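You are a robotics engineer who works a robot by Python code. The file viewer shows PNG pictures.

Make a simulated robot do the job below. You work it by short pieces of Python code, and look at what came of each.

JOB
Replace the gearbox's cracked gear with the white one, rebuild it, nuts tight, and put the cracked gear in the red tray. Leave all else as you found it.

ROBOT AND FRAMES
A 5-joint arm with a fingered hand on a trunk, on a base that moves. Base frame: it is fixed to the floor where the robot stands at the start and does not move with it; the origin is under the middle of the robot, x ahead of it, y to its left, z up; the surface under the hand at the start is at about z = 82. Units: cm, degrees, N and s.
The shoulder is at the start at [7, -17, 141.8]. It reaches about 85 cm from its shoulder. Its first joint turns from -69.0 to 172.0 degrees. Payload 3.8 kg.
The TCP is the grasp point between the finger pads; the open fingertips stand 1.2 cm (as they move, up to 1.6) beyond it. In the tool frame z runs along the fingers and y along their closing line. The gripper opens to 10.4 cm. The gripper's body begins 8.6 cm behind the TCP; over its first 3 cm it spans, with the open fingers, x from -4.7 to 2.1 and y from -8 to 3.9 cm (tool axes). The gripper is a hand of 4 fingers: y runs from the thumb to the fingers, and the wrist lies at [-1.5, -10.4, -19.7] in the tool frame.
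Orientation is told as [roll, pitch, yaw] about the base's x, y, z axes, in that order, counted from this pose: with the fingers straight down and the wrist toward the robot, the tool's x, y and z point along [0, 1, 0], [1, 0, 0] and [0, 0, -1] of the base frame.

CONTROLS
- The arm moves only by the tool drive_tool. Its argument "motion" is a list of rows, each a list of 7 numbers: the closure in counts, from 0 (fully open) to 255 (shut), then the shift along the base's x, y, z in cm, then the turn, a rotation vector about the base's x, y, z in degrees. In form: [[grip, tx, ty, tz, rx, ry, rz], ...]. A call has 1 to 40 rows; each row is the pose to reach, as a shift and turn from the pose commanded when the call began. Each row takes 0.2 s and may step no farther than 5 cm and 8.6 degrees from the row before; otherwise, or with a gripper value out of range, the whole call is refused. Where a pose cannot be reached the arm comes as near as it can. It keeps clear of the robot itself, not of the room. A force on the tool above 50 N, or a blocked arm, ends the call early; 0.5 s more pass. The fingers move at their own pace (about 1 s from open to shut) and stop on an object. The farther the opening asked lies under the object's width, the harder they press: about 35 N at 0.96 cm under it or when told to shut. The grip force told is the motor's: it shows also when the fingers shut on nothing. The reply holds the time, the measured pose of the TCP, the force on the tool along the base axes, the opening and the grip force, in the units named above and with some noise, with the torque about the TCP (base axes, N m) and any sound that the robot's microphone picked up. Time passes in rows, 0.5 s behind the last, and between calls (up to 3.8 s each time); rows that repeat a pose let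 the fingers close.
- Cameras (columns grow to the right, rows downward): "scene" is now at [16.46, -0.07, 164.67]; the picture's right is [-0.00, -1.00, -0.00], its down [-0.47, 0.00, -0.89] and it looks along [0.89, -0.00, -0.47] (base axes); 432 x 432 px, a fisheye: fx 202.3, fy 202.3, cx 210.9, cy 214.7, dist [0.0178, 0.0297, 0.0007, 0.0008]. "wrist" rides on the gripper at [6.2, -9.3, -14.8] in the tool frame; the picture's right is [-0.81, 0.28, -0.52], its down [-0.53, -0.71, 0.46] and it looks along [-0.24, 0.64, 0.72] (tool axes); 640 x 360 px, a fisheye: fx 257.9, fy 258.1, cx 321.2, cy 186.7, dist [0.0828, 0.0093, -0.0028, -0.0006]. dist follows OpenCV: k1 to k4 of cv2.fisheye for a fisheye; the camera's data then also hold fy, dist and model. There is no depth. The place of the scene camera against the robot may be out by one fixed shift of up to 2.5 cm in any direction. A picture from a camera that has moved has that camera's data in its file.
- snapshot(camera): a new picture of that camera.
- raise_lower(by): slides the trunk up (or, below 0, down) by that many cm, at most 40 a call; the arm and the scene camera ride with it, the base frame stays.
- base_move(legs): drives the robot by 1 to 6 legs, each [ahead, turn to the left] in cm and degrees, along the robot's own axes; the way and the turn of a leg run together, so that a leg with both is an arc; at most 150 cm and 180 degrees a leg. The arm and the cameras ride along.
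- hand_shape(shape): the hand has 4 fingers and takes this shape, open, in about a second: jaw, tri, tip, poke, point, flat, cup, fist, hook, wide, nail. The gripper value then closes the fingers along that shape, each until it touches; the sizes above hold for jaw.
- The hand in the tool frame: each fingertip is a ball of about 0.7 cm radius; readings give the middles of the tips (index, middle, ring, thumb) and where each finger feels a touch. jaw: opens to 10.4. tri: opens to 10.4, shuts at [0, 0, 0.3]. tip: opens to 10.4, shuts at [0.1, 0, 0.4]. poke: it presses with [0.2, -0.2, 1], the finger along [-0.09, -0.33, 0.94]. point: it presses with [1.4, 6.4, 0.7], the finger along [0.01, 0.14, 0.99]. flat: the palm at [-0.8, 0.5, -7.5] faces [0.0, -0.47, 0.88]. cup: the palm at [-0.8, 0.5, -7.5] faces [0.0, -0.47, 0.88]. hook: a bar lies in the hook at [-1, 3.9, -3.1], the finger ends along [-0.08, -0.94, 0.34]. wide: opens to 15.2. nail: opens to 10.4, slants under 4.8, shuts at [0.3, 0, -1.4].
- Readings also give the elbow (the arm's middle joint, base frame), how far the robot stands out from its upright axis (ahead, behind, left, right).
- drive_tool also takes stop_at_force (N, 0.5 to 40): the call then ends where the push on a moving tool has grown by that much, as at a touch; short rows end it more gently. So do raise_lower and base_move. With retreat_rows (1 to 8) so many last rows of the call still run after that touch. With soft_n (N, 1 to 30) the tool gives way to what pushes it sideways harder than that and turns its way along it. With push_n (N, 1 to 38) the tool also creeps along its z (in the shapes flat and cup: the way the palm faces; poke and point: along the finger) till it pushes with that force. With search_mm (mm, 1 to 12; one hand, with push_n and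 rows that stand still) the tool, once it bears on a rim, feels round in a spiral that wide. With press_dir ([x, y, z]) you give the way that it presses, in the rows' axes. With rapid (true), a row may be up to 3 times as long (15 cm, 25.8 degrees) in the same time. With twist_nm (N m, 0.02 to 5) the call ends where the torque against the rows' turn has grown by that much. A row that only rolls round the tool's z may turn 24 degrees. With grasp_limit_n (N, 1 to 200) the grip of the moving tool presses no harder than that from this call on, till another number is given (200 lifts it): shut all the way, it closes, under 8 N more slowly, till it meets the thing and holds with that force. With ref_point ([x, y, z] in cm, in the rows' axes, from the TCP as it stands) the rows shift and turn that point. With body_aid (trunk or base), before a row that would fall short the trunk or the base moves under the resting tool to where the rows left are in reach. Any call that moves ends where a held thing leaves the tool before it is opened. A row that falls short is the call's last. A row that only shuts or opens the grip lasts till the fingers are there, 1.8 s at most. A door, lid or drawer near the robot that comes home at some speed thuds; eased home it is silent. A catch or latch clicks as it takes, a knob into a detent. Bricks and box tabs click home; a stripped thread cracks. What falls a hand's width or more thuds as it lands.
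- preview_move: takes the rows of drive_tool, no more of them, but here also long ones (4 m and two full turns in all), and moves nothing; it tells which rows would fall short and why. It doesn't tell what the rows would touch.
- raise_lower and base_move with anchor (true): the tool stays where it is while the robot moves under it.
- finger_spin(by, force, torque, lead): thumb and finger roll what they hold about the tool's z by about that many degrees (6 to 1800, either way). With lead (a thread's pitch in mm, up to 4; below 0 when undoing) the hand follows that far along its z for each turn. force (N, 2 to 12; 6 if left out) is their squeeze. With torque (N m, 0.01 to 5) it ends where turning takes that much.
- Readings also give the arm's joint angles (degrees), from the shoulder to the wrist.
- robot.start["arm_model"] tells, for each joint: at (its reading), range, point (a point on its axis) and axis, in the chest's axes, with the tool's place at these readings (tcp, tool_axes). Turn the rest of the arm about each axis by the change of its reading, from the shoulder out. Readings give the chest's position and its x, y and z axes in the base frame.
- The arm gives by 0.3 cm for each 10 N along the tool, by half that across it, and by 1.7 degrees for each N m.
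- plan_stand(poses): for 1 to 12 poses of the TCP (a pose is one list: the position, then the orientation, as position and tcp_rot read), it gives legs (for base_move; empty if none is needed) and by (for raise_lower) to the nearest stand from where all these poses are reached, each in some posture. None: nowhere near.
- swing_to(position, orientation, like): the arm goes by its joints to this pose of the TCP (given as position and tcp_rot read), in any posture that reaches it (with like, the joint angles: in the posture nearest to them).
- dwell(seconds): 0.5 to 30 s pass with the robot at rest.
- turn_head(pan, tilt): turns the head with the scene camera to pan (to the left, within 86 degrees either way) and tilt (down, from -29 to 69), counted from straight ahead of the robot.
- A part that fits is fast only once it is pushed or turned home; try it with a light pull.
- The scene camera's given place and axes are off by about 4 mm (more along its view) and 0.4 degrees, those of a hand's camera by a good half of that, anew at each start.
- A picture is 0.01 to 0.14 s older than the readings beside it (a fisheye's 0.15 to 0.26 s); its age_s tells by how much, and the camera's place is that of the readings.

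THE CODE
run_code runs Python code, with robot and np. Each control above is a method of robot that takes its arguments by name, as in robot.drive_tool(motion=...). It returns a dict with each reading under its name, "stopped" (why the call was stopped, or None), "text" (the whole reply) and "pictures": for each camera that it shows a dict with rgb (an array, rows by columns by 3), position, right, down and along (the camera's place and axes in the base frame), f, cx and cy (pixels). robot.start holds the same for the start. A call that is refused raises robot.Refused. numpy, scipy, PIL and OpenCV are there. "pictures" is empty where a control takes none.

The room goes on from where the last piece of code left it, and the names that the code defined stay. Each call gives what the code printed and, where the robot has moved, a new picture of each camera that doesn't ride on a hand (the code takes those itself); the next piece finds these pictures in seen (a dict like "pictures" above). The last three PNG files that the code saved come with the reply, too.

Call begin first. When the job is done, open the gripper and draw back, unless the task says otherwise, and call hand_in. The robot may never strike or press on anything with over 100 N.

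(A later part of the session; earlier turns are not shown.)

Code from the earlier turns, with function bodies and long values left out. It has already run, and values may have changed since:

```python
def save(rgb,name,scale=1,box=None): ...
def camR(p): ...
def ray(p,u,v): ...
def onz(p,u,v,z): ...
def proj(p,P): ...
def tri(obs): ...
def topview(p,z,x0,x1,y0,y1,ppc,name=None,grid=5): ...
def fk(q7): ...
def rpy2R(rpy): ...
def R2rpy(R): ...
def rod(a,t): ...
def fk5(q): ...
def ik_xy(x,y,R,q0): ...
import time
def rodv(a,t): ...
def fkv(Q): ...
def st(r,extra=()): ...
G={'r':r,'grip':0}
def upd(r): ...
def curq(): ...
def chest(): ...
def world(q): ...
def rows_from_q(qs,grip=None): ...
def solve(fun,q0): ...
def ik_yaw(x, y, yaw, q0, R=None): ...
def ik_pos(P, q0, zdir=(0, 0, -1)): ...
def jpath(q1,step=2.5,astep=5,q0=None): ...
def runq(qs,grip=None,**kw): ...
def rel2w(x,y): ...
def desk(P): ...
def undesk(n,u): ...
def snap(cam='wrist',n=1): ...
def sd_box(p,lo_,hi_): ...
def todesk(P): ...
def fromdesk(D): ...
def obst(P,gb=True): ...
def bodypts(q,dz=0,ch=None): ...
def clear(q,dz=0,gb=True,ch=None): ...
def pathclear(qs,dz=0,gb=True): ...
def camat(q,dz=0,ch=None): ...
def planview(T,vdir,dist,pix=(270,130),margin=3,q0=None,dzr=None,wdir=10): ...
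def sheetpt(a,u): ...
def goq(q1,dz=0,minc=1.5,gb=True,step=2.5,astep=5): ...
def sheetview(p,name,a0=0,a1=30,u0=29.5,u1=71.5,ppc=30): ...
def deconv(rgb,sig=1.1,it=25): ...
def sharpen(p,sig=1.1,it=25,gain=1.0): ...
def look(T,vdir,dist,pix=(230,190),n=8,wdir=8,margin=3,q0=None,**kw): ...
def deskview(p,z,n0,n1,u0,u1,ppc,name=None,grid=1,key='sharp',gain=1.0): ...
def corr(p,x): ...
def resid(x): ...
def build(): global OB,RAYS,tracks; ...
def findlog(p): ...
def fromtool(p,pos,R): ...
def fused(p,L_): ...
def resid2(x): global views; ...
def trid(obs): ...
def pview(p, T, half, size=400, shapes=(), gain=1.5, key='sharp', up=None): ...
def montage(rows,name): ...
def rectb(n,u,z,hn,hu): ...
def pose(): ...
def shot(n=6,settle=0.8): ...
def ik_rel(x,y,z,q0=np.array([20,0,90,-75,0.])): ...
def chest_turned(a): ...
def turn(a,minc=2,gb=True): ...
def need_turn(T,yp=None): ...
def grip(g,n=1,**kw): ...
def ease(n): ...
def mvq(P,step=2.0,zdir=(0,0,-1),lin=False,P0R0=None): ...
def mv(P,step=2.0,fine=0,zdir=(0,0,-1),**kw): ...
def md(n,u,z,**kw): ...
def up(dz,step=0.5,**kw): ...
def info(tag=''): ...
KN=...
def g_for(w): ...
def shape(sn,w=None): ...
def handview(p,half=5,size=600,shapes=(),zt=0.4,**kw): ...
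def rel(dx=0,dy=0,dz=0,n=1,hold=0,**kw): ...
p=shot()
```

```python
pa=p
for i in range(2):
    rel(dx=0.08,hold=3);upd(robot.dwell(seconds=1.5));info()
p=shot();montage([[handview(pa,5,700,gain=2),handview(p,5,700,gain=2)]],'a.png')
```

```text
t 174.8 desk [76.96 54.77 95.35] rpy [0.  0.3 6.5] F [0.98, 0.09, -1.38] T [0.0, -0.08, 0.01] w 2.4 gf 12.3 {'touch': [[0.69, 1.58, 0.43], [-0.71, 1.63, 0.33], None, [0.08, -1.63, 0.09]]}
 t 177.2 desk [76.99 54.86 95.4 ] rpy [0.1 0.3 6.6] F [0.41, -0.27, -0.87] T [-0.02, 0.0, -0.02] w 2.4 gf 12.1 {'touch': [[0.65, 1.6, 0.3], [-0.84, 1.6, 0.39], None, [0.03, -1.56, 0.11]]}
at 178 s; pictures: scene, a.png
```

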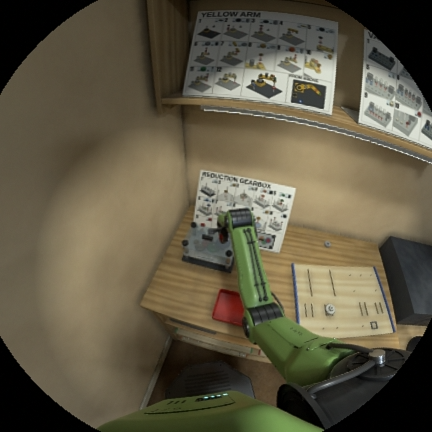

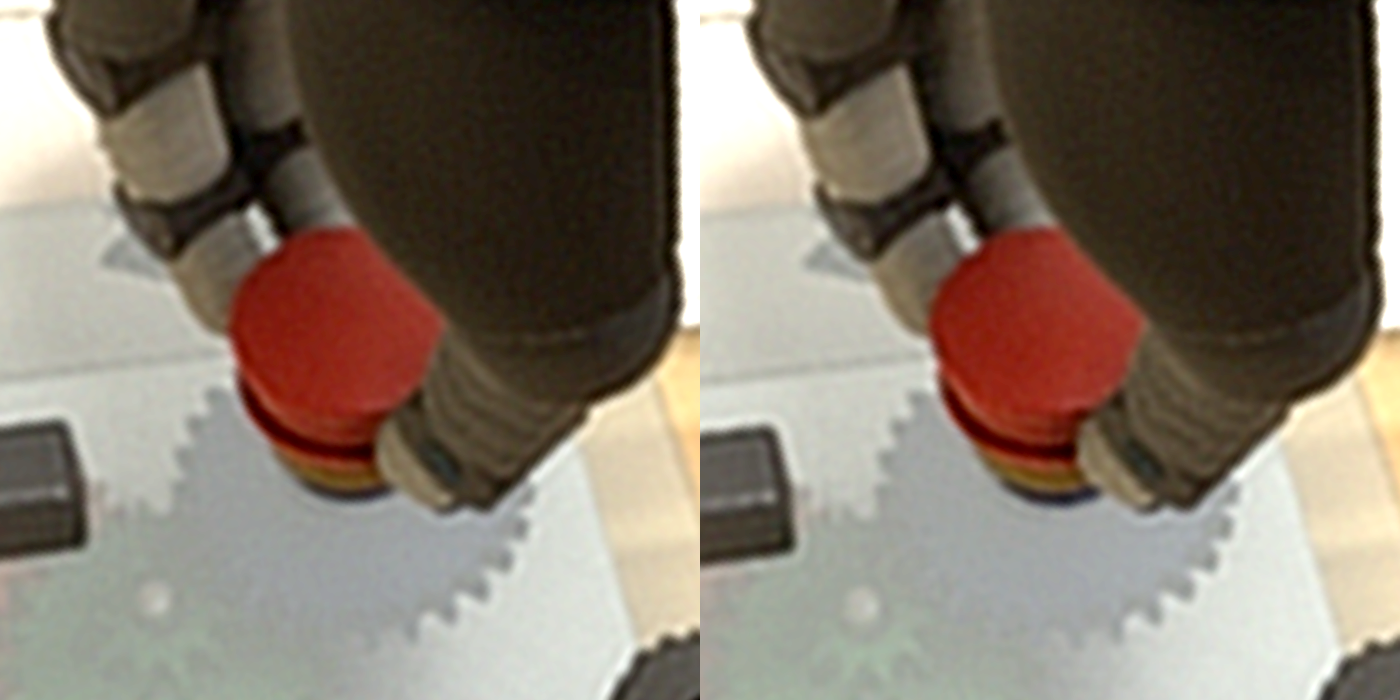

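```python
rel(dx=-0.05,hold=1)
for i in range(12):
    r=rel(dz=0.15,n=1,hold=3,stop_at_force=6);P,R=pose();print(todesk(P).round(2),r.get('mean force',r['force']),r['grip_width'],r.get('touch'),r.get('sound'),[k for k in r if k not in KN])
    if r['stopped'] or r.get('mean force',r['force'])[2]<-5: break
p=shot();montage([[handview(p,5,700,gain=2),pview(p,(71.15,51.04,93.5),3,700,shapes=[(71.15,51.04,93.95,1.3)])]],'a.png')
```

```text
[76.91 54.85 95.48] [-0.02, 0.06, -0.37] 2.42 [[0.71, 1.71, 0.28], [-0.8, 1.62, 0.39], None, [0.1, -1.6, 0.06]] None ['touch', "joints allow a turn about the tool's z of"]
[76.93 54.82 95.54] [0.26, -0.22, -2.81] 2.42 [[0.69, 1.66, 0.35], [-0.76, 1.55, 0.34], None, [0.16, -1.59, 0.18]] None ['touch', "joints allow a turn about the tool's z of"]
[76.97 54.79 95.58] [-0.54, 0.15, -3.68] 2.38 [[0.67, 1.56, 0.41], [-0.77, 1.49, 0.34], None, [0.05, -1.73, 0.06]] None ['touch', "joints allow a turn about the tool's z of"]
[76.95 54.78 95.68] [-1.83, 0.32, -6.34] 2.33 [[0.69, 1.49, 0.48], [-0.72, 1.49, 0.42], None, [0.01, -1.76, 0.03]] None ['touch', "joints allow a turn about the tool's z of"]
at 183 s; pictures: scene, a.png
```

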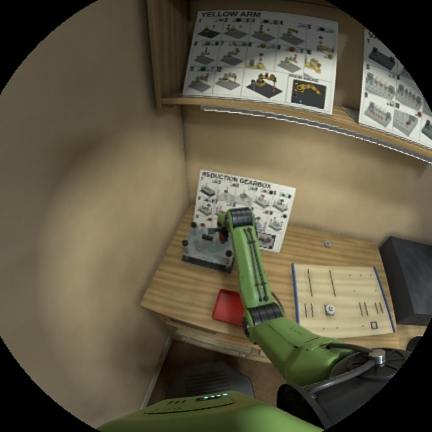

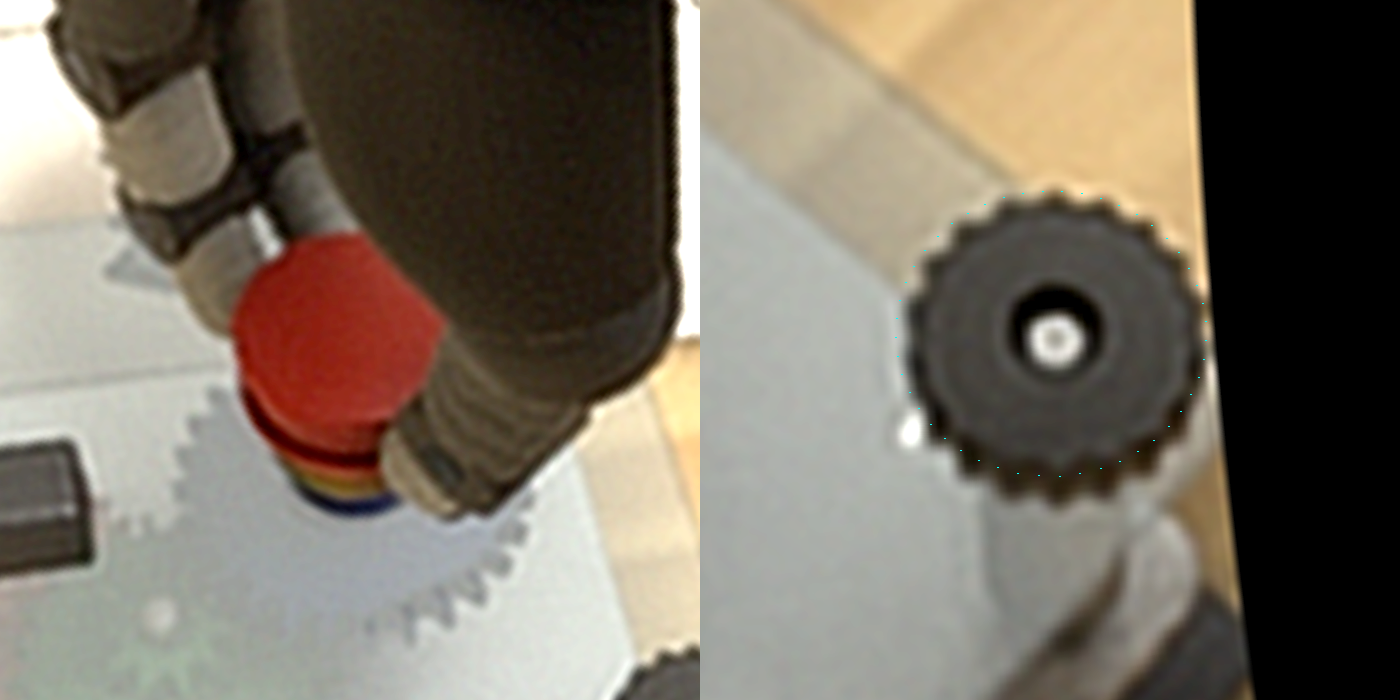

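```python
def brief(r=None):
    r=r or G['r'];P,R=pose()
    print(todesk(P).round(2),'F',r.get('mean force',r['force']),'T',r['ft_torque'],'w',r['grip_width'],'gf',r['gripper_force'],r.get('touch'),{k:r[k] for k in r if k not in KN and k!='touch' and not k.startswith('joints allow')})
grip(G['grip'],2,grasp_limit_n=18)
for i in range(6):
    r=rel(dx=-0.02,dz=0.15,n=1,hold=3,stop_at_force=6);brief()
    f=r.get('mean force',r['force'])[2]
    if r['stopped'] or f<-14 or f>-2: break
p=shot();montage([[handview(p,5,700,gain=2),pview(p,(71.15,51.04,93.5),3,700,shapes=[(71.15,51.04,93.95,1.3)])]],'a.png')
```

```text
[76.92 54.78 96.09] F [-0.02, -0.04, -0.16] T [-0.02, 0.0, 0.01] w 2.38 gf 17.8 [[0.71, 1.59, 0.26], [-0.74, 1.57, 0.43], None, [-0.01, -1.69, 0.1]] {}
at 186 s; pictures: scene, a.png
```

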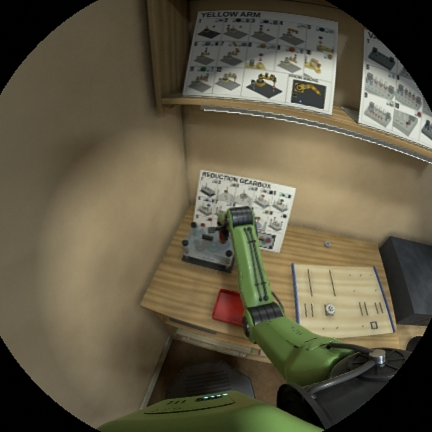

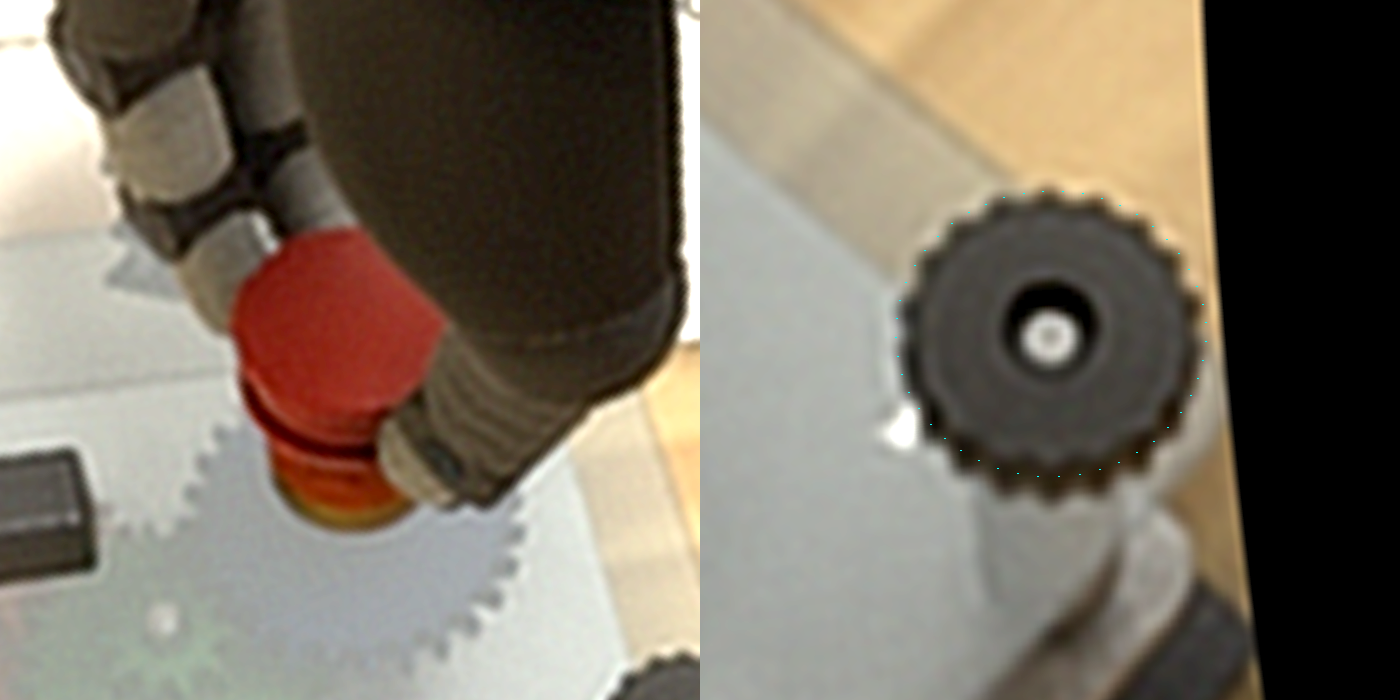

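```python
grip(G['grip'],1,grasp_limit_n=10)
up(2.0,0.4,stop_at_force=5);brief()
md(76.8,54.77,102);p=shot();pk1=p
montage([[pview(p,(76.8,54.77,93.5),3,700,gain=2,shapes=[(76.8,54.77,93.4,1.35)])]],'a.png')
md(64,48.5,102)
r=turn(need_turn(fromdesk([56,64,0])))
p=shot();brief();deskview(p,82,42,80,40,82,25,'b.png',grid=2)
```

```text
[76.95 54.8  98.14] F [-0.6, 1.1, 0.0] T [0.03, -0.01, 0.02] w 2.59 gf 10.3 [[0.7, 1.47, 0.23], [-0.72, 1.52, 0.33], None, [0.0, -1.69, 0.11]] {}
[ 58.02  66.15 101.94] F [0.09, -0.22, -0.36] T [-0.01, 0.06, -0.04] w 2.49 gf 9.9 [[0.7, 1.53, 0.25], [-0.73, 1.48, 0.4], None, [-0.04, -1.78, 0.09]] {}
at 197 s; pictures: scene, a.png, b.png
```

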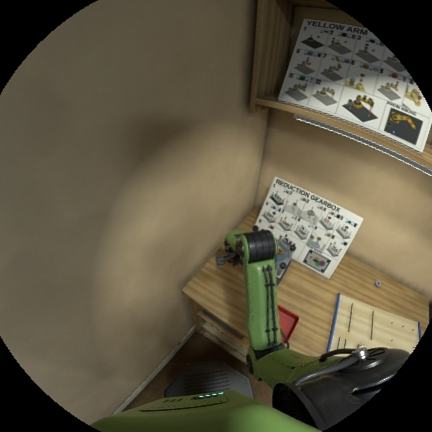

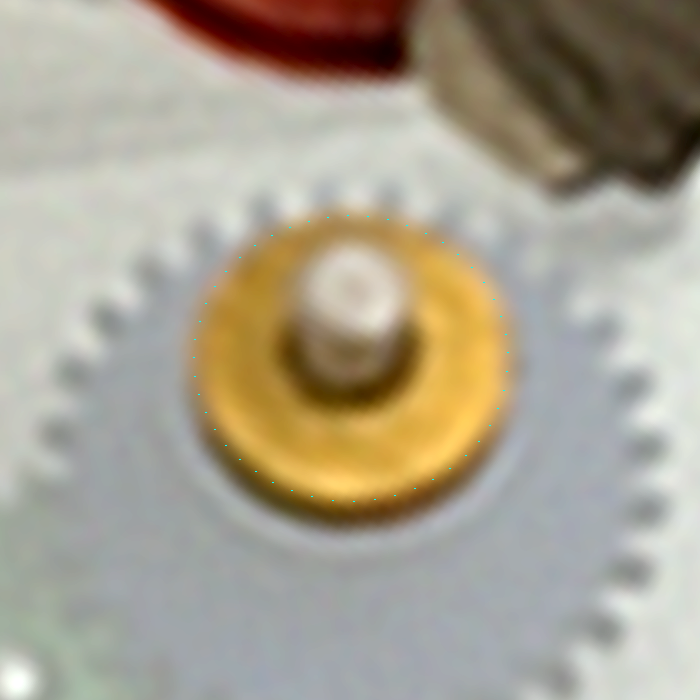

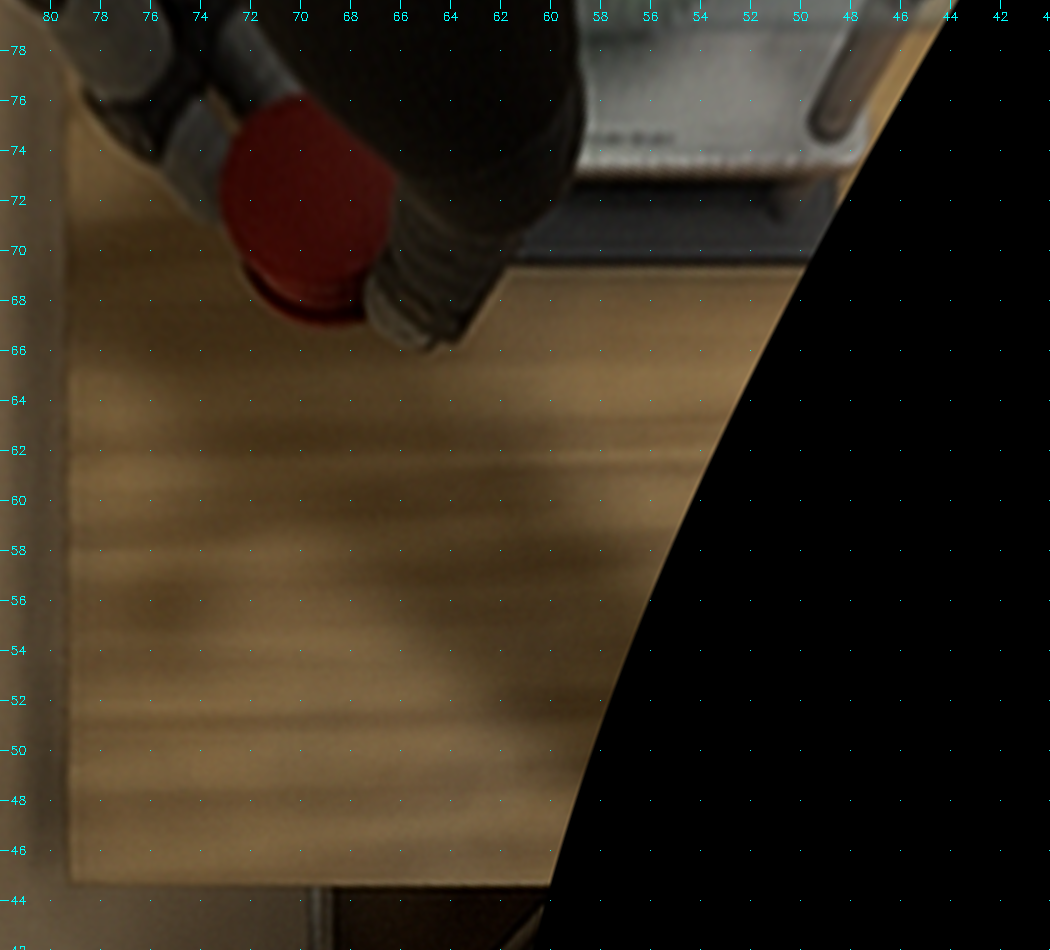

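```python
PARK={}
md(59.5,70,95);md(59.5,70,85,step=1.5,fine=1);brief();print(clear(curq()),G['r']['joint angles'])
r=up(-2.6,0.2,stop_at_force=2.0);brief()
upd(robot.dwell(seconds=0.6));brief();print(G['r']['fingertips'])
p=shot();montage([[handview(p,5,700,gain=2.5)]],'a.png')
```

```text
[59.42 70.02 84.99] F [-0.2, -0.7, 0.9] T [0.0, 0.0, -0.01] w 2.54 gf 9.7 [[0.75, 1.43, 0.27], [-0.72, 1.49, 0.4], None, [0.12, -1.66, 0.1]] {}
{'desk': (1.6, 1), 'wallL': (3.0, 4), 'wallB': (36.2, 5), 'shelf': (31.5, 11), 'gb': (1.9, 5), 'tray': (10.5, 0), 'sheet': (18.8, 2)} [6.8, -1.8, 0.0, 92.5, 0.0, -62.4, -2.8]
STOPPED: stopped in row 11: the force on the tool changed by as much as was asked; the commanded pose now lies on the row's line, as far along as the tool got
[59.49 70.17 83.24] F [0.1, -0.5, -0.1] T [0.0, 0.05, 0.0] w 2.55 gf 9.8 [[0.66, 1.5, 0.34], [-0.83, 1.51, 0.42], None, [0.1, -1.74, 0.12]] {'stopped in row 11': "the force on the tool changed by as much as was asked; the commanded pose now lies on the row's line, as far along as the tool got"}
[59.49 70.17 83.24] F [-0.14, -0.01, 0.11] T [0.03, 0.02, 0.0] w 2.55 gf 10.6 [[0.72, 1.47, 0.37], [-0.87, 1.41, 0.43], None, [0.04, -1.73, 0.21]] {}
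[[0.94, 1.76, 0.46], [-0.89, 1.82, 0.45], [-2.53, -0.54, -6.56], [0.05, -2.07, 0.31]]
at 206 s; pictures: scene, a.png
```

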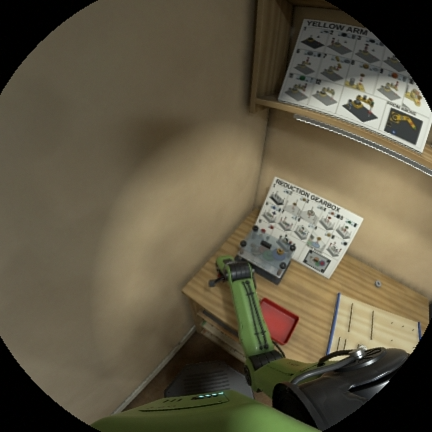

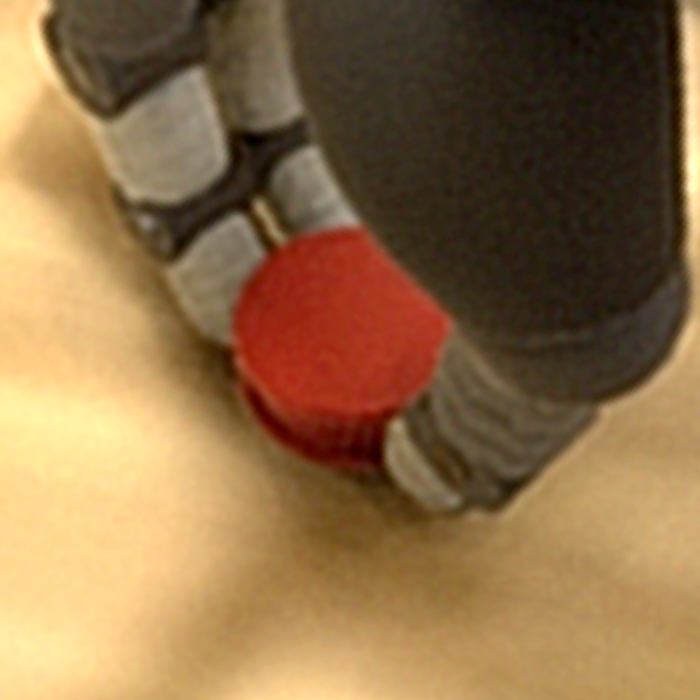

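```python
def release(w,n=6):
    w0=G['r']['grip_width'];g0=g_for(max(w0-0.2,0));g1=g_for(w);G['grip']=g1
    return upd(robot.drive_tool(motion=[[int(round(g0+(g1-g0)*(i+1)/n)),0,0,0,0,0,0] for i in range(n)]))
rel(dz=-0.07,hold=2);brief()
PARK['pulley']=dict(P=pose()[0],head=G['r']['robot x, y, heading'][2])
release(4.4);brief()
up(4,0.8);p=shot();c=todesk(PARK['pulley']['P'])
montage([[pview(p,(c[0],c[1],83),4,700,gain=2,shapes=[(c[0],c[1],83.45,1.63),(c[0],c[1],82.05,1.63)])]],'a.png')
up(13,2.5);brief()
```

```text
[59.49 70.17 83.24] F [0.17, -0.27, 0.01] T [0.0, 0.01, 0.01] w 2.53 gf 9.9 [[0.7, 1.46, 0.31], [-0.78, 1.43, 0.4], None, [-0.05, -1.7, 0.2]] {}
[59.42 70.13 83.18] F [0.01, -0.13, 1.89] T [0.04, -0.05, 0.0] w 3.93 gf 0.2 [[1.22, 2.65, 1.09], [-0.61, 1.99, 0.01], None, [0.12, -1.14, 0.03]] {}
[ 59.49  70.09 100.14] F [0.0, 0.3, 1.3] T [-0.02, 0.02, 0.04] w 4.51 gf 0.1 None {}
at 213 s; pictures: scene, a.png
```

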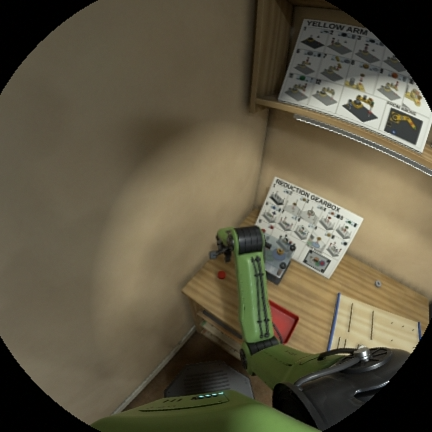

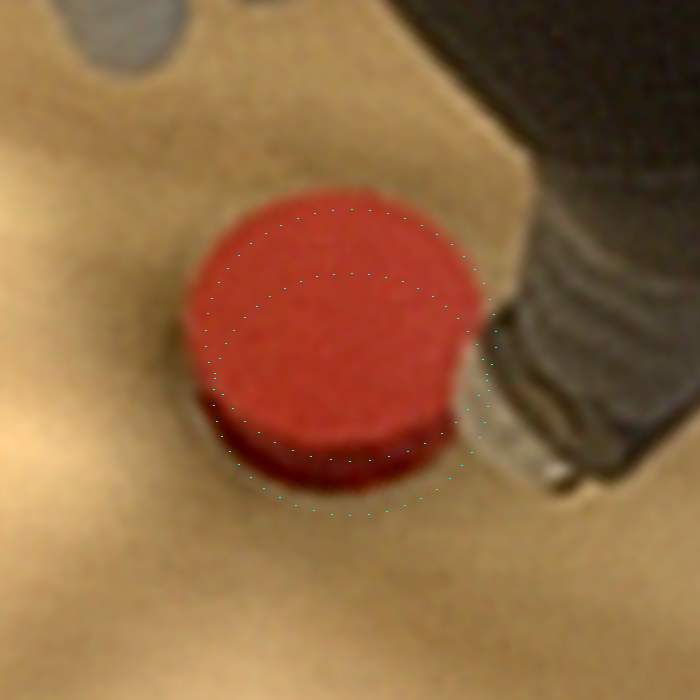

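```python
PARK['pulley']['c']=(c[0]+0.27,c[1]+0.2)
def release(w,n=2):
    G['grip']=g_for(w)
    upd(robot.drive_tool(motion=[[G['grip'],0,0,0,0,0,0]]*n));return upd(robot.dwell(seconds=0.5))
NUT={1:(71.15,51.04),2:(71.12,68.71),3:(81.13,68.71),4:(81.18,51.05)}
def align(n,u,tol=0.35,gb=True):
    for i in range(3):
        a=need_turn(fromdesk([n,u,0]))
        if abs(a)<tol: break
        if turn(a,gb=gb) is None: raise RuntimeError('turn')
    print('heading',G['r']['robot x, y, heading'],'left',round(need_turn(fromdesk([n,u,0])),2))
md(58,66,100)
align(*NUT[1])
shape('tip',3.9)
md(*NUT[1],97,fine=1);brief();print(G['r']['fingertips'],G['r']['joint angles'])
p=shot();montage([[pview(p,(*NUT[1],94.5),4,700,gain=2,shapes=[(*NUT[1],93.95,1.3),(*NUT[1],93.78,0.22)])]],'a.png')
```

```text
heading [25.99, 34.23, 5.9] left 0.11
[71.13 51.11 96.99] F [-0.5, -1.1, 0.0] T [0.03, -0.01, 0.0] w 3.9 gf 0.0 None {}
[[0.0, 2.72, 0.42], [-0.88, -0.32, -4.74], [-2.53, -0.75, -5.45], [-0.05, -2.75, 0.3]] [17.8, 0.1, 0.0, 102.6, 0.0, -83.3, 0.6]
at 223 s; pictures: scene, a.png
```

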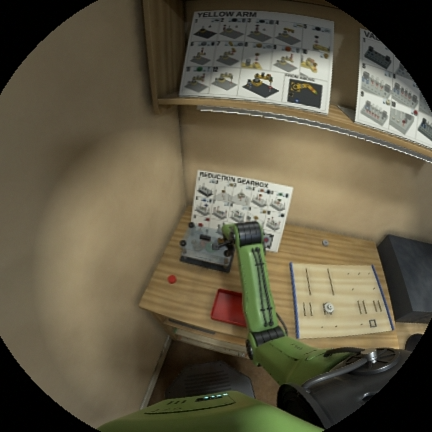

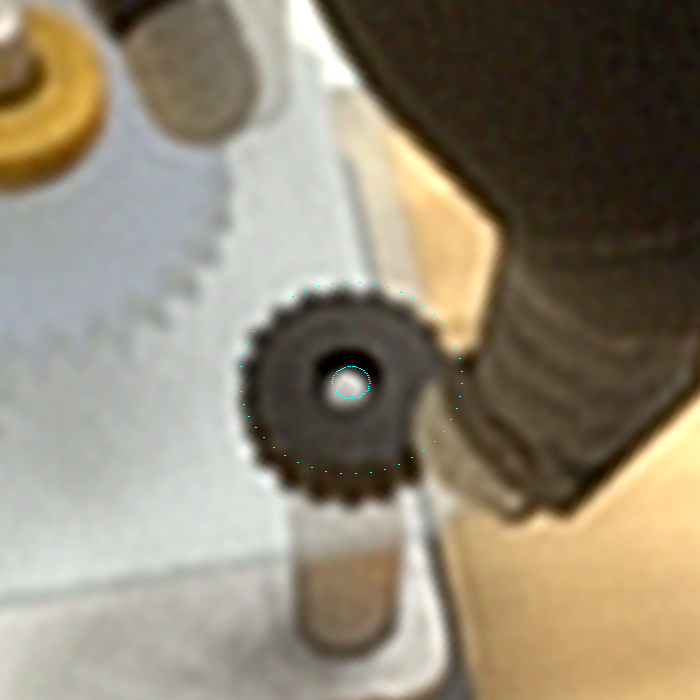

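```python
md(71.13,51.06,93.92,step=0.6,stop_at_force=3,fine=1);brief()
pa=shot()
r=upd(robot.finger_spin(by=-90,force=8,lead=-0.8));print(r['text'])
p=shot();brief()
montage([[pview(q_,(*NUT[1],93.6),2.5,600,gain=2.5,shapes=[(*NUT[1],93.95,1.3)]) for q_ in (pa,p)]],'a.png')
```

```text
[71.18 51.03 93.94] F [0.0, -0.2, -0.6] T [0.01, 0.0, 0.02] w 3.9 gf 0.1 None {}
STOPPED: the wrist has no room to roll
time_s: 230.9
position: [84.07, 24.5, 93.96]
tcp_rot: [-0.1, 0.0, 6.1]
force: [0.0, 0.5, -0.5]
mean force: [-0.03, 0.15, 0.12]
ft_torque: [-0.01, -0.01, -0.01]
grip_width: 2.18
gripper_force: 8.1
shape: tip
fingertips: [[-0.04, 1.82, 0.39], [-0.95, -0.21, -5.86], [-2.48, -0.54, -6.5], [-0.01, -1.79, 0.27]]
touch: [[-0.02, 1.31, 0.36], -, -, [-0.04, -1.28, 0.3]]
joint angles: [15.9, 0.1, 0.0, 98.6, 0.0, -77.6, -0.2]
elbow: [47.24, 19.05, 104.53]
trunk travel left (down, up): [-81.6, 12.4]
robot x, y, heading: [25.99, 34.23, 5.9]
stands out: [61.1, 27.2, 30.9, 30.9]
chest position: [26.09, 34.09, 136.28]
chest axes: [[0.9946, 0.1042, -0.0001], [-0.1042, 0.9946, 0.0001], [0.0001, -0.0001, 1.0]]
head pan, tilt: [-10.0, 45.0]
fingers rolled: 0.0
strokes: 0
stopped: the wrist has no room to roll
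[71.14 51.02 93.88] F [-0.3, 0.25, -0.07] T [-0.01, -0.02, 0.02] w 2.18 gf 10.2 [[0.02, 1.26, 0.3], None, None, [0.01, -1.31, 0.32]] {}
at 232 s; pictures: scene, a.png
```

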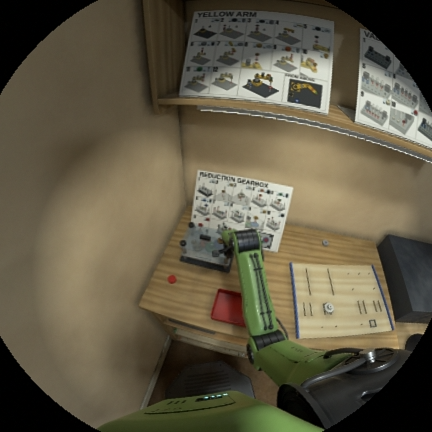

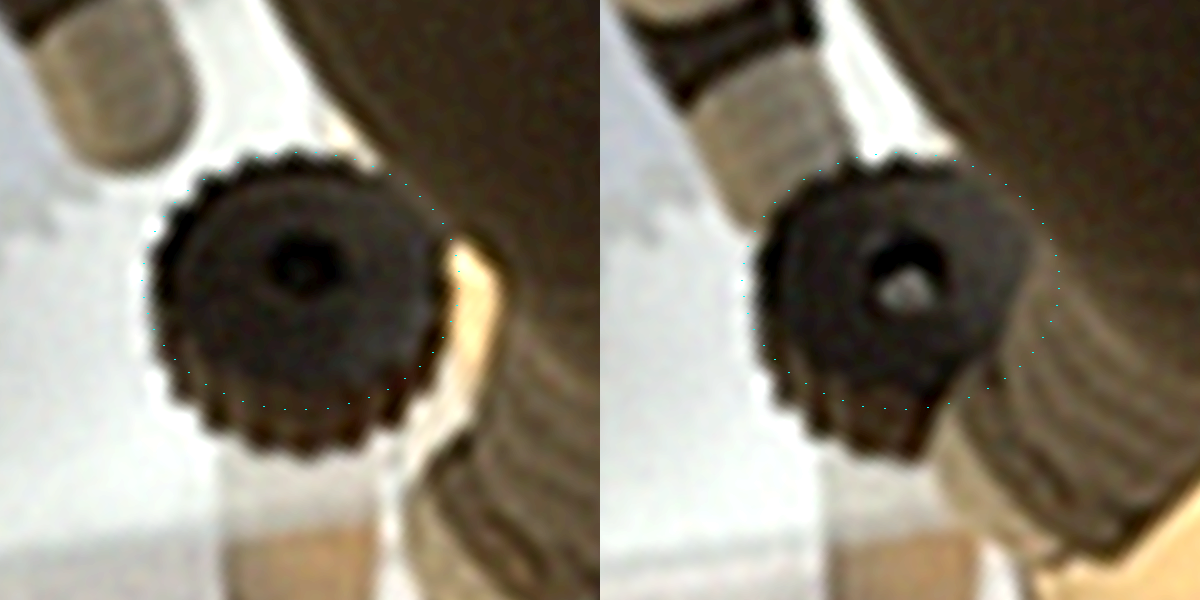

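```python
try:
    r=upd(robot.finger_spin(by=-45,force=8));print(r['text'])
except robot.Refused as e: print('refused',e)
pb=shot();brief()
montage([[pview(q_,(*NUT[1],93.6),2.5,600,gain=2.5,shapes=[(*NUT[1],93.95,1.3)]) for q_ in (p,pb)]],'a.png')
```

```text
STOPPED: it turns too hard, or the strokes slip, at about 0.17 N m
time_s: 236.7
position: [84.04, 24.51, 94.0]
tcp_rot: [0.0, -0.1, 5.8]
force: [-0.1, -0.7, 0.1]
ft_torque: [0.0, 0.02, -0.03]
grip_width: 3.17
gripper_force: 0.2
shape: tip
fingertips: [[0.38, 2.13, 0.38], [-0.83, -0.3, -5.07], [-2.49, -0.58, -5.92], [-0.39, -2.25, 0.26]]
joint angles: [15.9, 0.1, 0.0, 98.8, 0.0, -77.7, 0.0]
elbow: [46.83, 18.94, 104.49]
trunk travel left (down, up): [-81.6, 12.4]
robot x, y, heading: [25.99, 34.23, 5.9]
stands out: [61.4, 27.2, 30.9, 30.9]
chest position: [26.09, 34.09, 136.28]
chest axes: [[0.9946, 0.1042, -0.0001], [-0.1042, 0.9946, 0.0001], [0.0001, -0.0001, 1.0]]
head pan, tilt: [-10.0, 45.0]
fingers rolled: -27.0
strokes: 2
stopped: it turns too hard, or the strokes slip, at about 0.17 N m
[71.1  51.05 93.96] F [0.07, 0.17, 0.12] T [0.03, 0.01, 0.01] w 2.96 gf 0.1 None {}
at 238 s; pictures: scene, a.png
```

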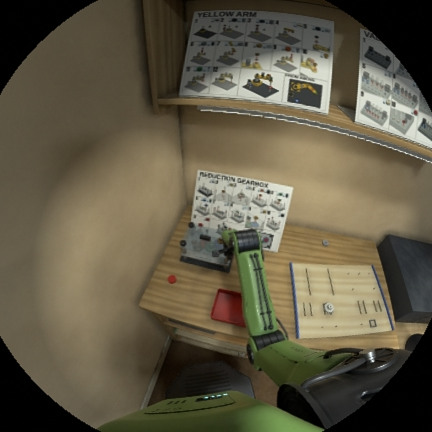

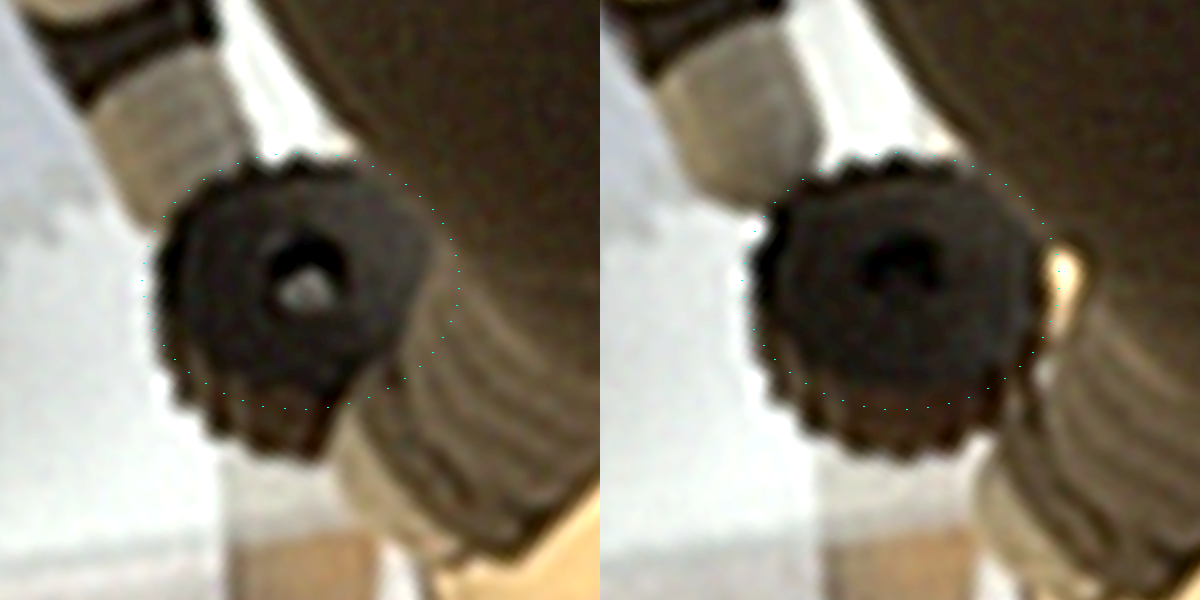

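```python
def spin(**kw):
    r=robot.finger_spin(**kw);st_=r['stopped'];upd(dict(r,stopped=None))
    print('spin',kw,'rolled',r.get('fingers rolled'),'strokes',r.get('strokes'),'stop:',st_,'z',r['position'][2],'w',r['grip_width'],'gf',r['gripper_force'],{k:r[k] for k in r if k not in KN and k not in('touch','fingers rolled','strokes') and not k.startswith('joints allow')})
    return r
r=spin(by=-60,force=12)
pc=shot();brief()
montage([[deskview(q_,93.95,69.15,73.15,49.04,53.04,120,gain=2.5) for q_ in (pa,pb,pc)]],'a.png')
```

```text
spin {'by': -60, 'force': 12} rolled -61.0 strokes 3 stop: None z 93.92 w 2.94 gf 0.1 {}
[71.07 51.02 93.96] F [0.24, -0.33, -0.09] T [-0.01, 0.01, 0.02] w 3.0 gf 0.1 None {}
at 248 s; pictures: scene, a.png
```

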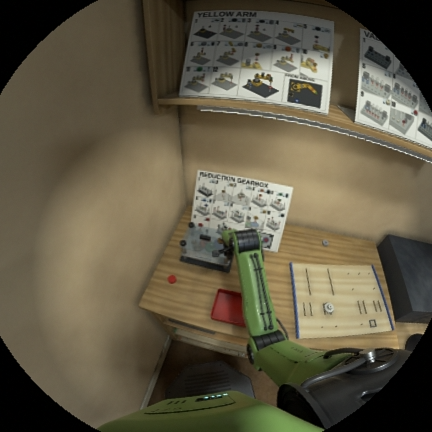

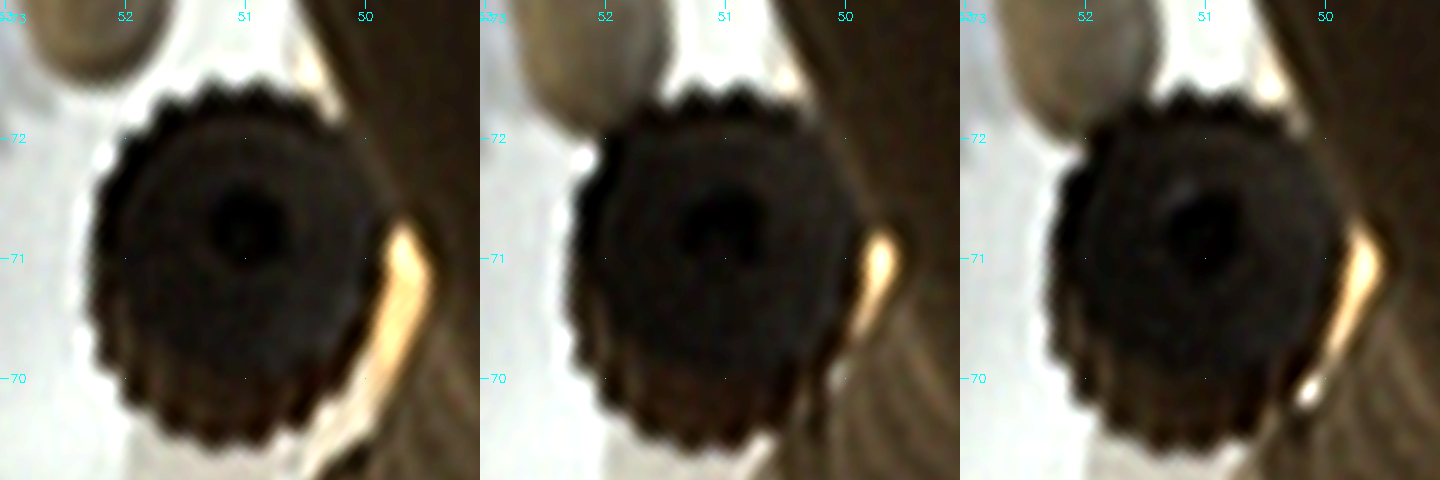

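```python
t0=time.time()
r=spin(by=-360,force=6);print(time.time()-t0,r['time_s'])
r=spin(by=-360,force=6);print(time.time()-t0,r['time_s'])
pd=shot();brief()
montage([[deskview(q_,93.95,69.15,73.15,49.04,53.04,120,gain=2.5) for q_ in (pa,pc,pd)]],'a.png')
```

```text
spin {'by': -360, 'force': 6} rolled -359.0 strokes 11 stop: None z 93.92 w 2.92 gf 0.1 {}
55.15892434120178 272.8
spin {'by': -360, 'force': 6} rolled -359.0 strokes 12 stop: None z 93.94 w 2.65 gf 0.2 {}
106.36174941062927 299.2
[71.07 51.01 93.96] F [0.1, -0.03, 0.05] T [0.04, -0.02, 0.03] w 3.2 gf 0.1 None {}
at 300 s; pictures: scene, a.png
```

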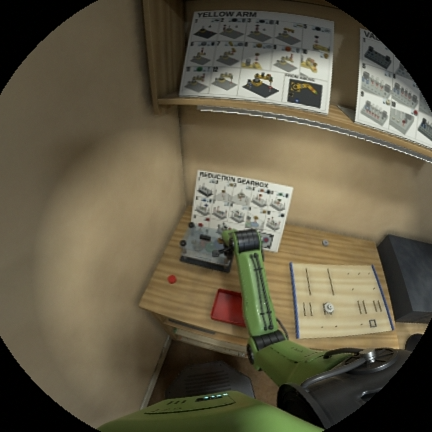

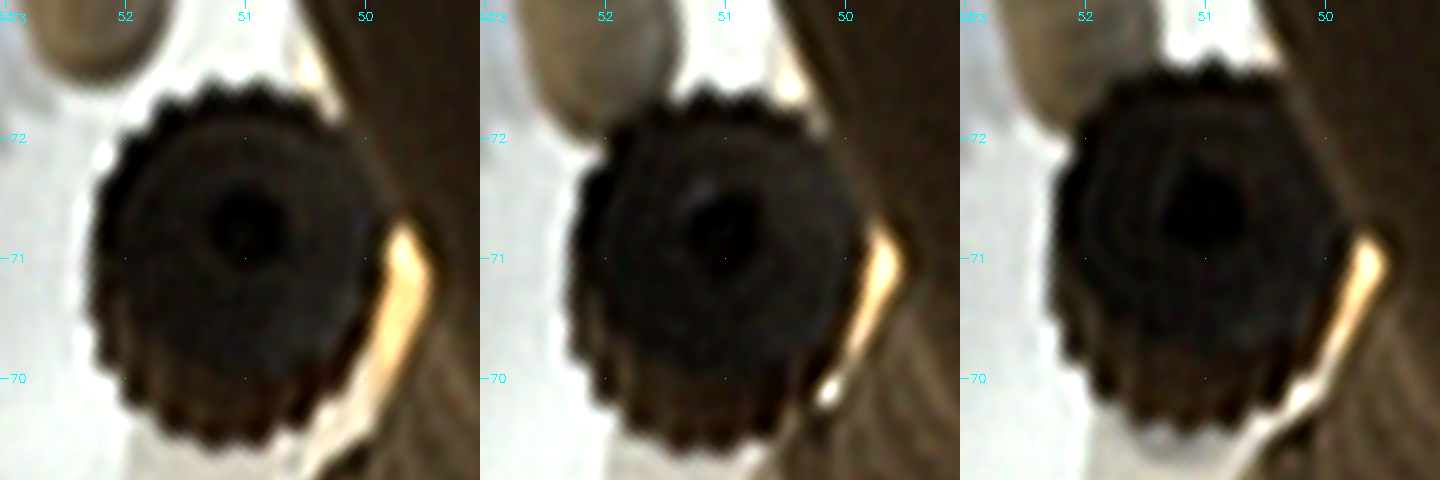

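```python
rel(dz=0.2,hold=2)
t0=time.time()
r=spin(by=-360,force=6,lead=-1.1);print(time.time()-t0,r['time_s'])
pe=shot();brief()
montage([[deskview(q_,93.95,69.15,73.15,49.04,53.04,120,gain=2.5) for q_ in (pa,pd,pe)]],'a.png')
```

```text
spin {'by': -360, 'force': 6, 'lead': -1.1} rolled 0.0 strokes 0 stop: the wrist has no room to roll z 94.19 w 2.24 gf 6.2 {}
7.656337261199951 304.1
[71.01 51.05 94.16] F [-0.64, -0.03, -0.41] T [0.03, 0.01, 0.03] w 2.14 gf 10.4 [[0.03, 1.38, 0.35], None, None, [-0.01, -1.22, 0.26]] {}
at 305 s; pictures: scene, a.png
```

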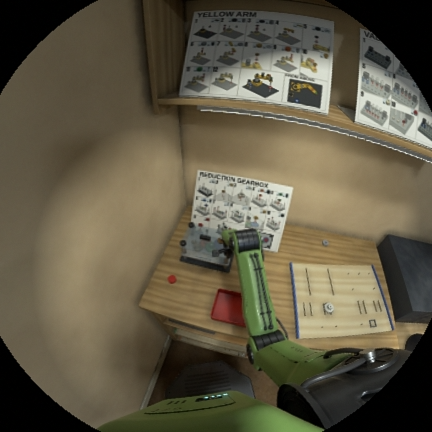

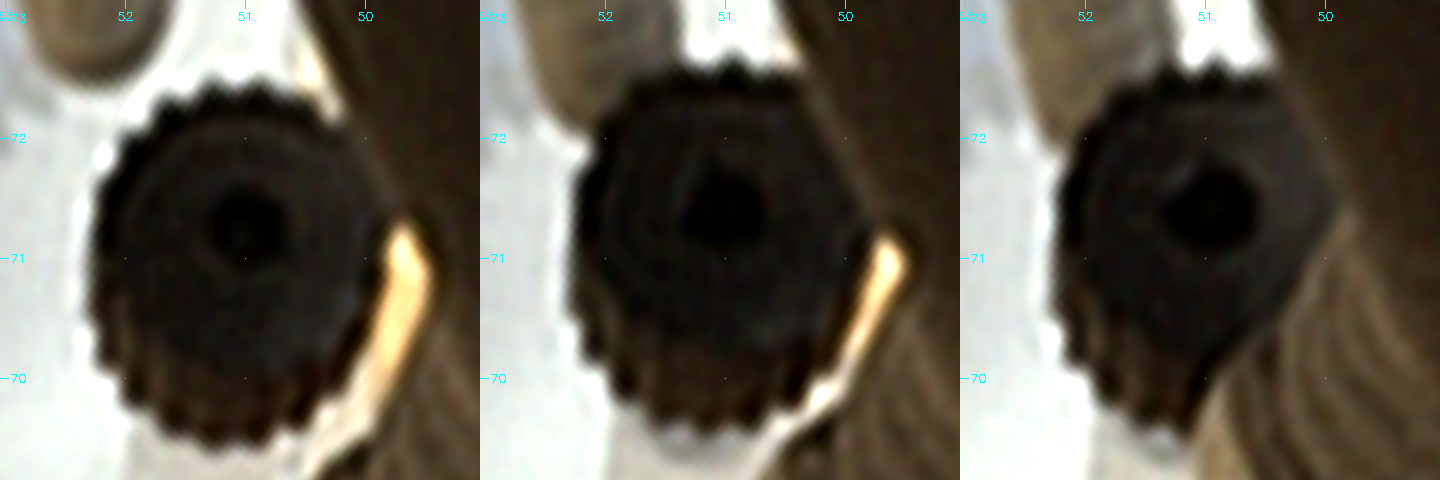

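```python
def F(): r=G['r'];return np.array(r.get('mean force',r['force']))
def pulltest(h=0.3):
    grip(g_for(1.4),2,grasp_limit_n=7);upd(robot.dwell(seconds=0.6));f0=F();z0=pose()[0][2];tz0=G['r'].get('touch')
    r=rel(dz=h,n=2,hold=3);f1=F();z1=pose()[0][2]
    print('pull: dF',(f1-f0).round(2),'dz',round(z1-z0,2),'touch',tz0,G['r'].get('touch'))
    return f1[2]-f0[2]
df=pulltest();rel(dz=-0.3,n=1,hold=1)
release(3.2);md(71.13,51.05,94.25,fine=1);brief()
r=spin(by=-360,force=5)
pe=shot();df=pulltest();pf=shot()
montage([[deskview(q_,93.95,69.15,73.65,49.04,53.04,120,gain=2.5) for q_ in (pd,pe,pf)]],'a.png')
```

```text
pull: dF [ 0.52 -0.03 -4.87] dz 0.17 touch [[0.0, 1.4, 0.41], None, None, [-0.03, -1.18, 0.34]] [[0.05, 1.41, 0.41], None, None, [0.04, -1.28, 0.34]]
[71.13 51.07 94.27] F [0.7, 1.1, -0.1] T [-0.05, -0.02, 0.04] w 3.18 gf 0.1 None {}
spin {'by': -360, 'force': 5} rolled -358.0 strokes 11 stop: None z 94.23 w 3.1 gf 0.0 {}
pull: dF [-0.38  0.13 -0.1 ] dz 0.24 touch [[-0.01, 1.27, 0.42], None, None, [0.01, -1.24, 0.24]] [[-0.13, 1.31, 0.46], None, None, [-0.04, -1.32, 0.31]]
at 341 s; pictures: scene, a.png
```

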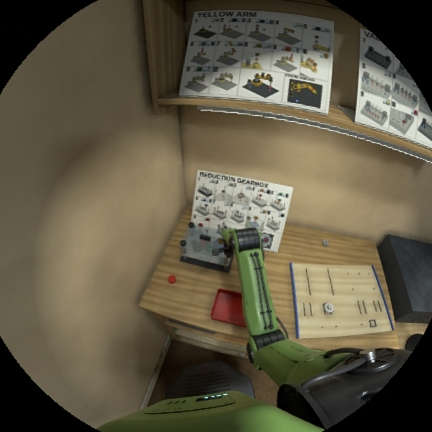

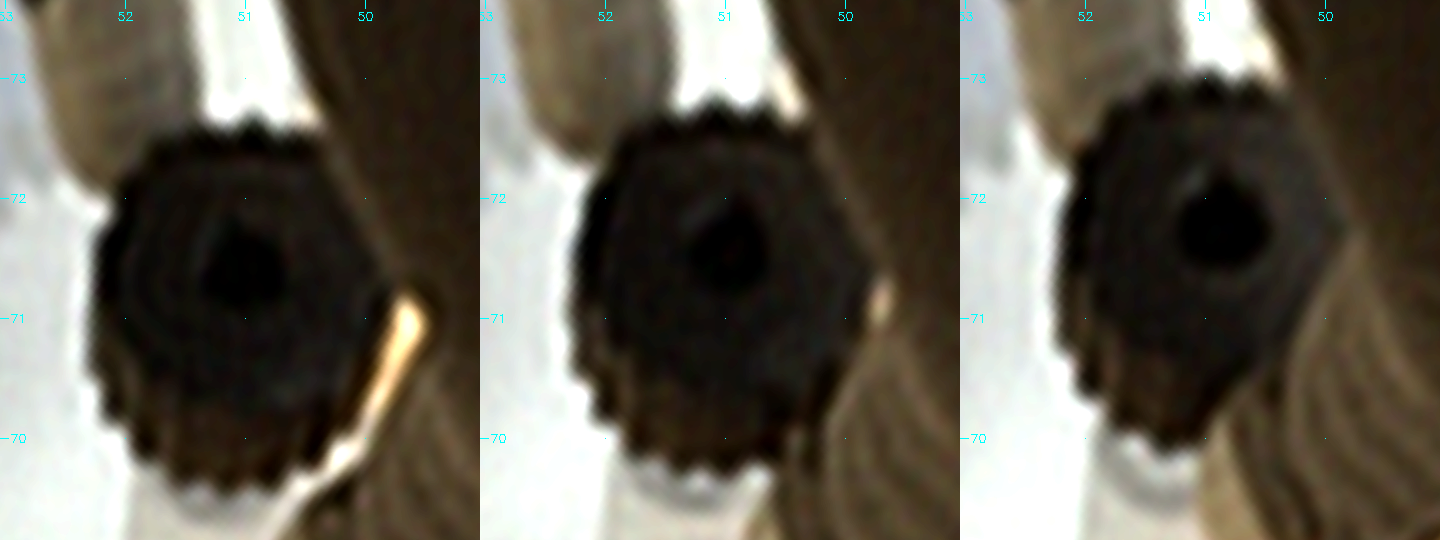

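```python
def setdown(n,u,zc,w,tag,hover=1.0,chk=None,safe=99):
    "carry at the safe height to (n,u), go down to touch near TCP height zc, open to w, rise"
    P=todesk(pose()[0]);md(P[0]-8 if P[0]>66 else P[0],P[1]-3 if P[0]>66 else P[1],max(P[2],safe))
    align(n,u,tol=2.5)
    md(n,u,safe-3);md(n,u,zc+hover,step=1.5,fine=1,stop_at_force=6)
    r=up(-hover-0.6,0.12,stop_at_force=1.8);brief()
    if not r['stopped']: print('no contact felt')
    else: rel(dz=-0.04,hold=2)
    P=pose()[0];PARK[tag]=dict(P=P,head=G['r']['robot x, y, heading'][2],R=pose()[1])
    release(w);brief()
    up(3.5,0.7);p=shot();c=todesk(P);PARK[tag]['c']=(c[0],c[1])
    up(safe-c[2]-3.5,2.5)
    return p,c
up(1.5,0.3,stop_at_force=3);brief()
up(3.5,1.0);p0=shot()
p,c=setdown(59.5,64.3,83.2,3.9,'nut1')
montage([[pview(p0,(*NUT[1],94.5),4,600,gain=2,shapes=[(*NUT[1],93.78,0.22)]),pview(p,(c[0],c[1],83),4,600,gain=2.5,shapes=[(c[0],c[1],83.35,1.3)])]],'a.png')
```

```text
[71.12 51.09 95.97] F [0.2, 0.6, -0.4] T [0.02, -0.01, -0.01] w 2.16 gf 6.3 [[-0.11, 1.33, 0.39], None, None, [-0.1, -1.33, 0.36]] {}
heading [26.33, 34.52, 25.0] left 0.13
STOPPED: stopped in row 11: the force on the tool changed by as much as was asked; the commanded pose now lies on the row's line, as far along as the tool got
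[59.53 64.37 83.26] F [0.6, 0.1, 0.3] T [-0.01, -0.03, -0.03] w 2.2 gf 3.3 [[-0.08, 1.32, 0.5], None, None, [-0.15, -1.29, 0.26]] {'stopped in row 11': "the force on the tool changed by as much as was asked; the commanded pose now lies on the row's line, as far along as the tool got"}
[59.51 64.42 83.22] F [-0.44, 0.18, -0.02] T [-0.01, -0.01, 0.01] w 3.91 gf 0.1 None {}
at 366 s; pictures: scene, a.png
```

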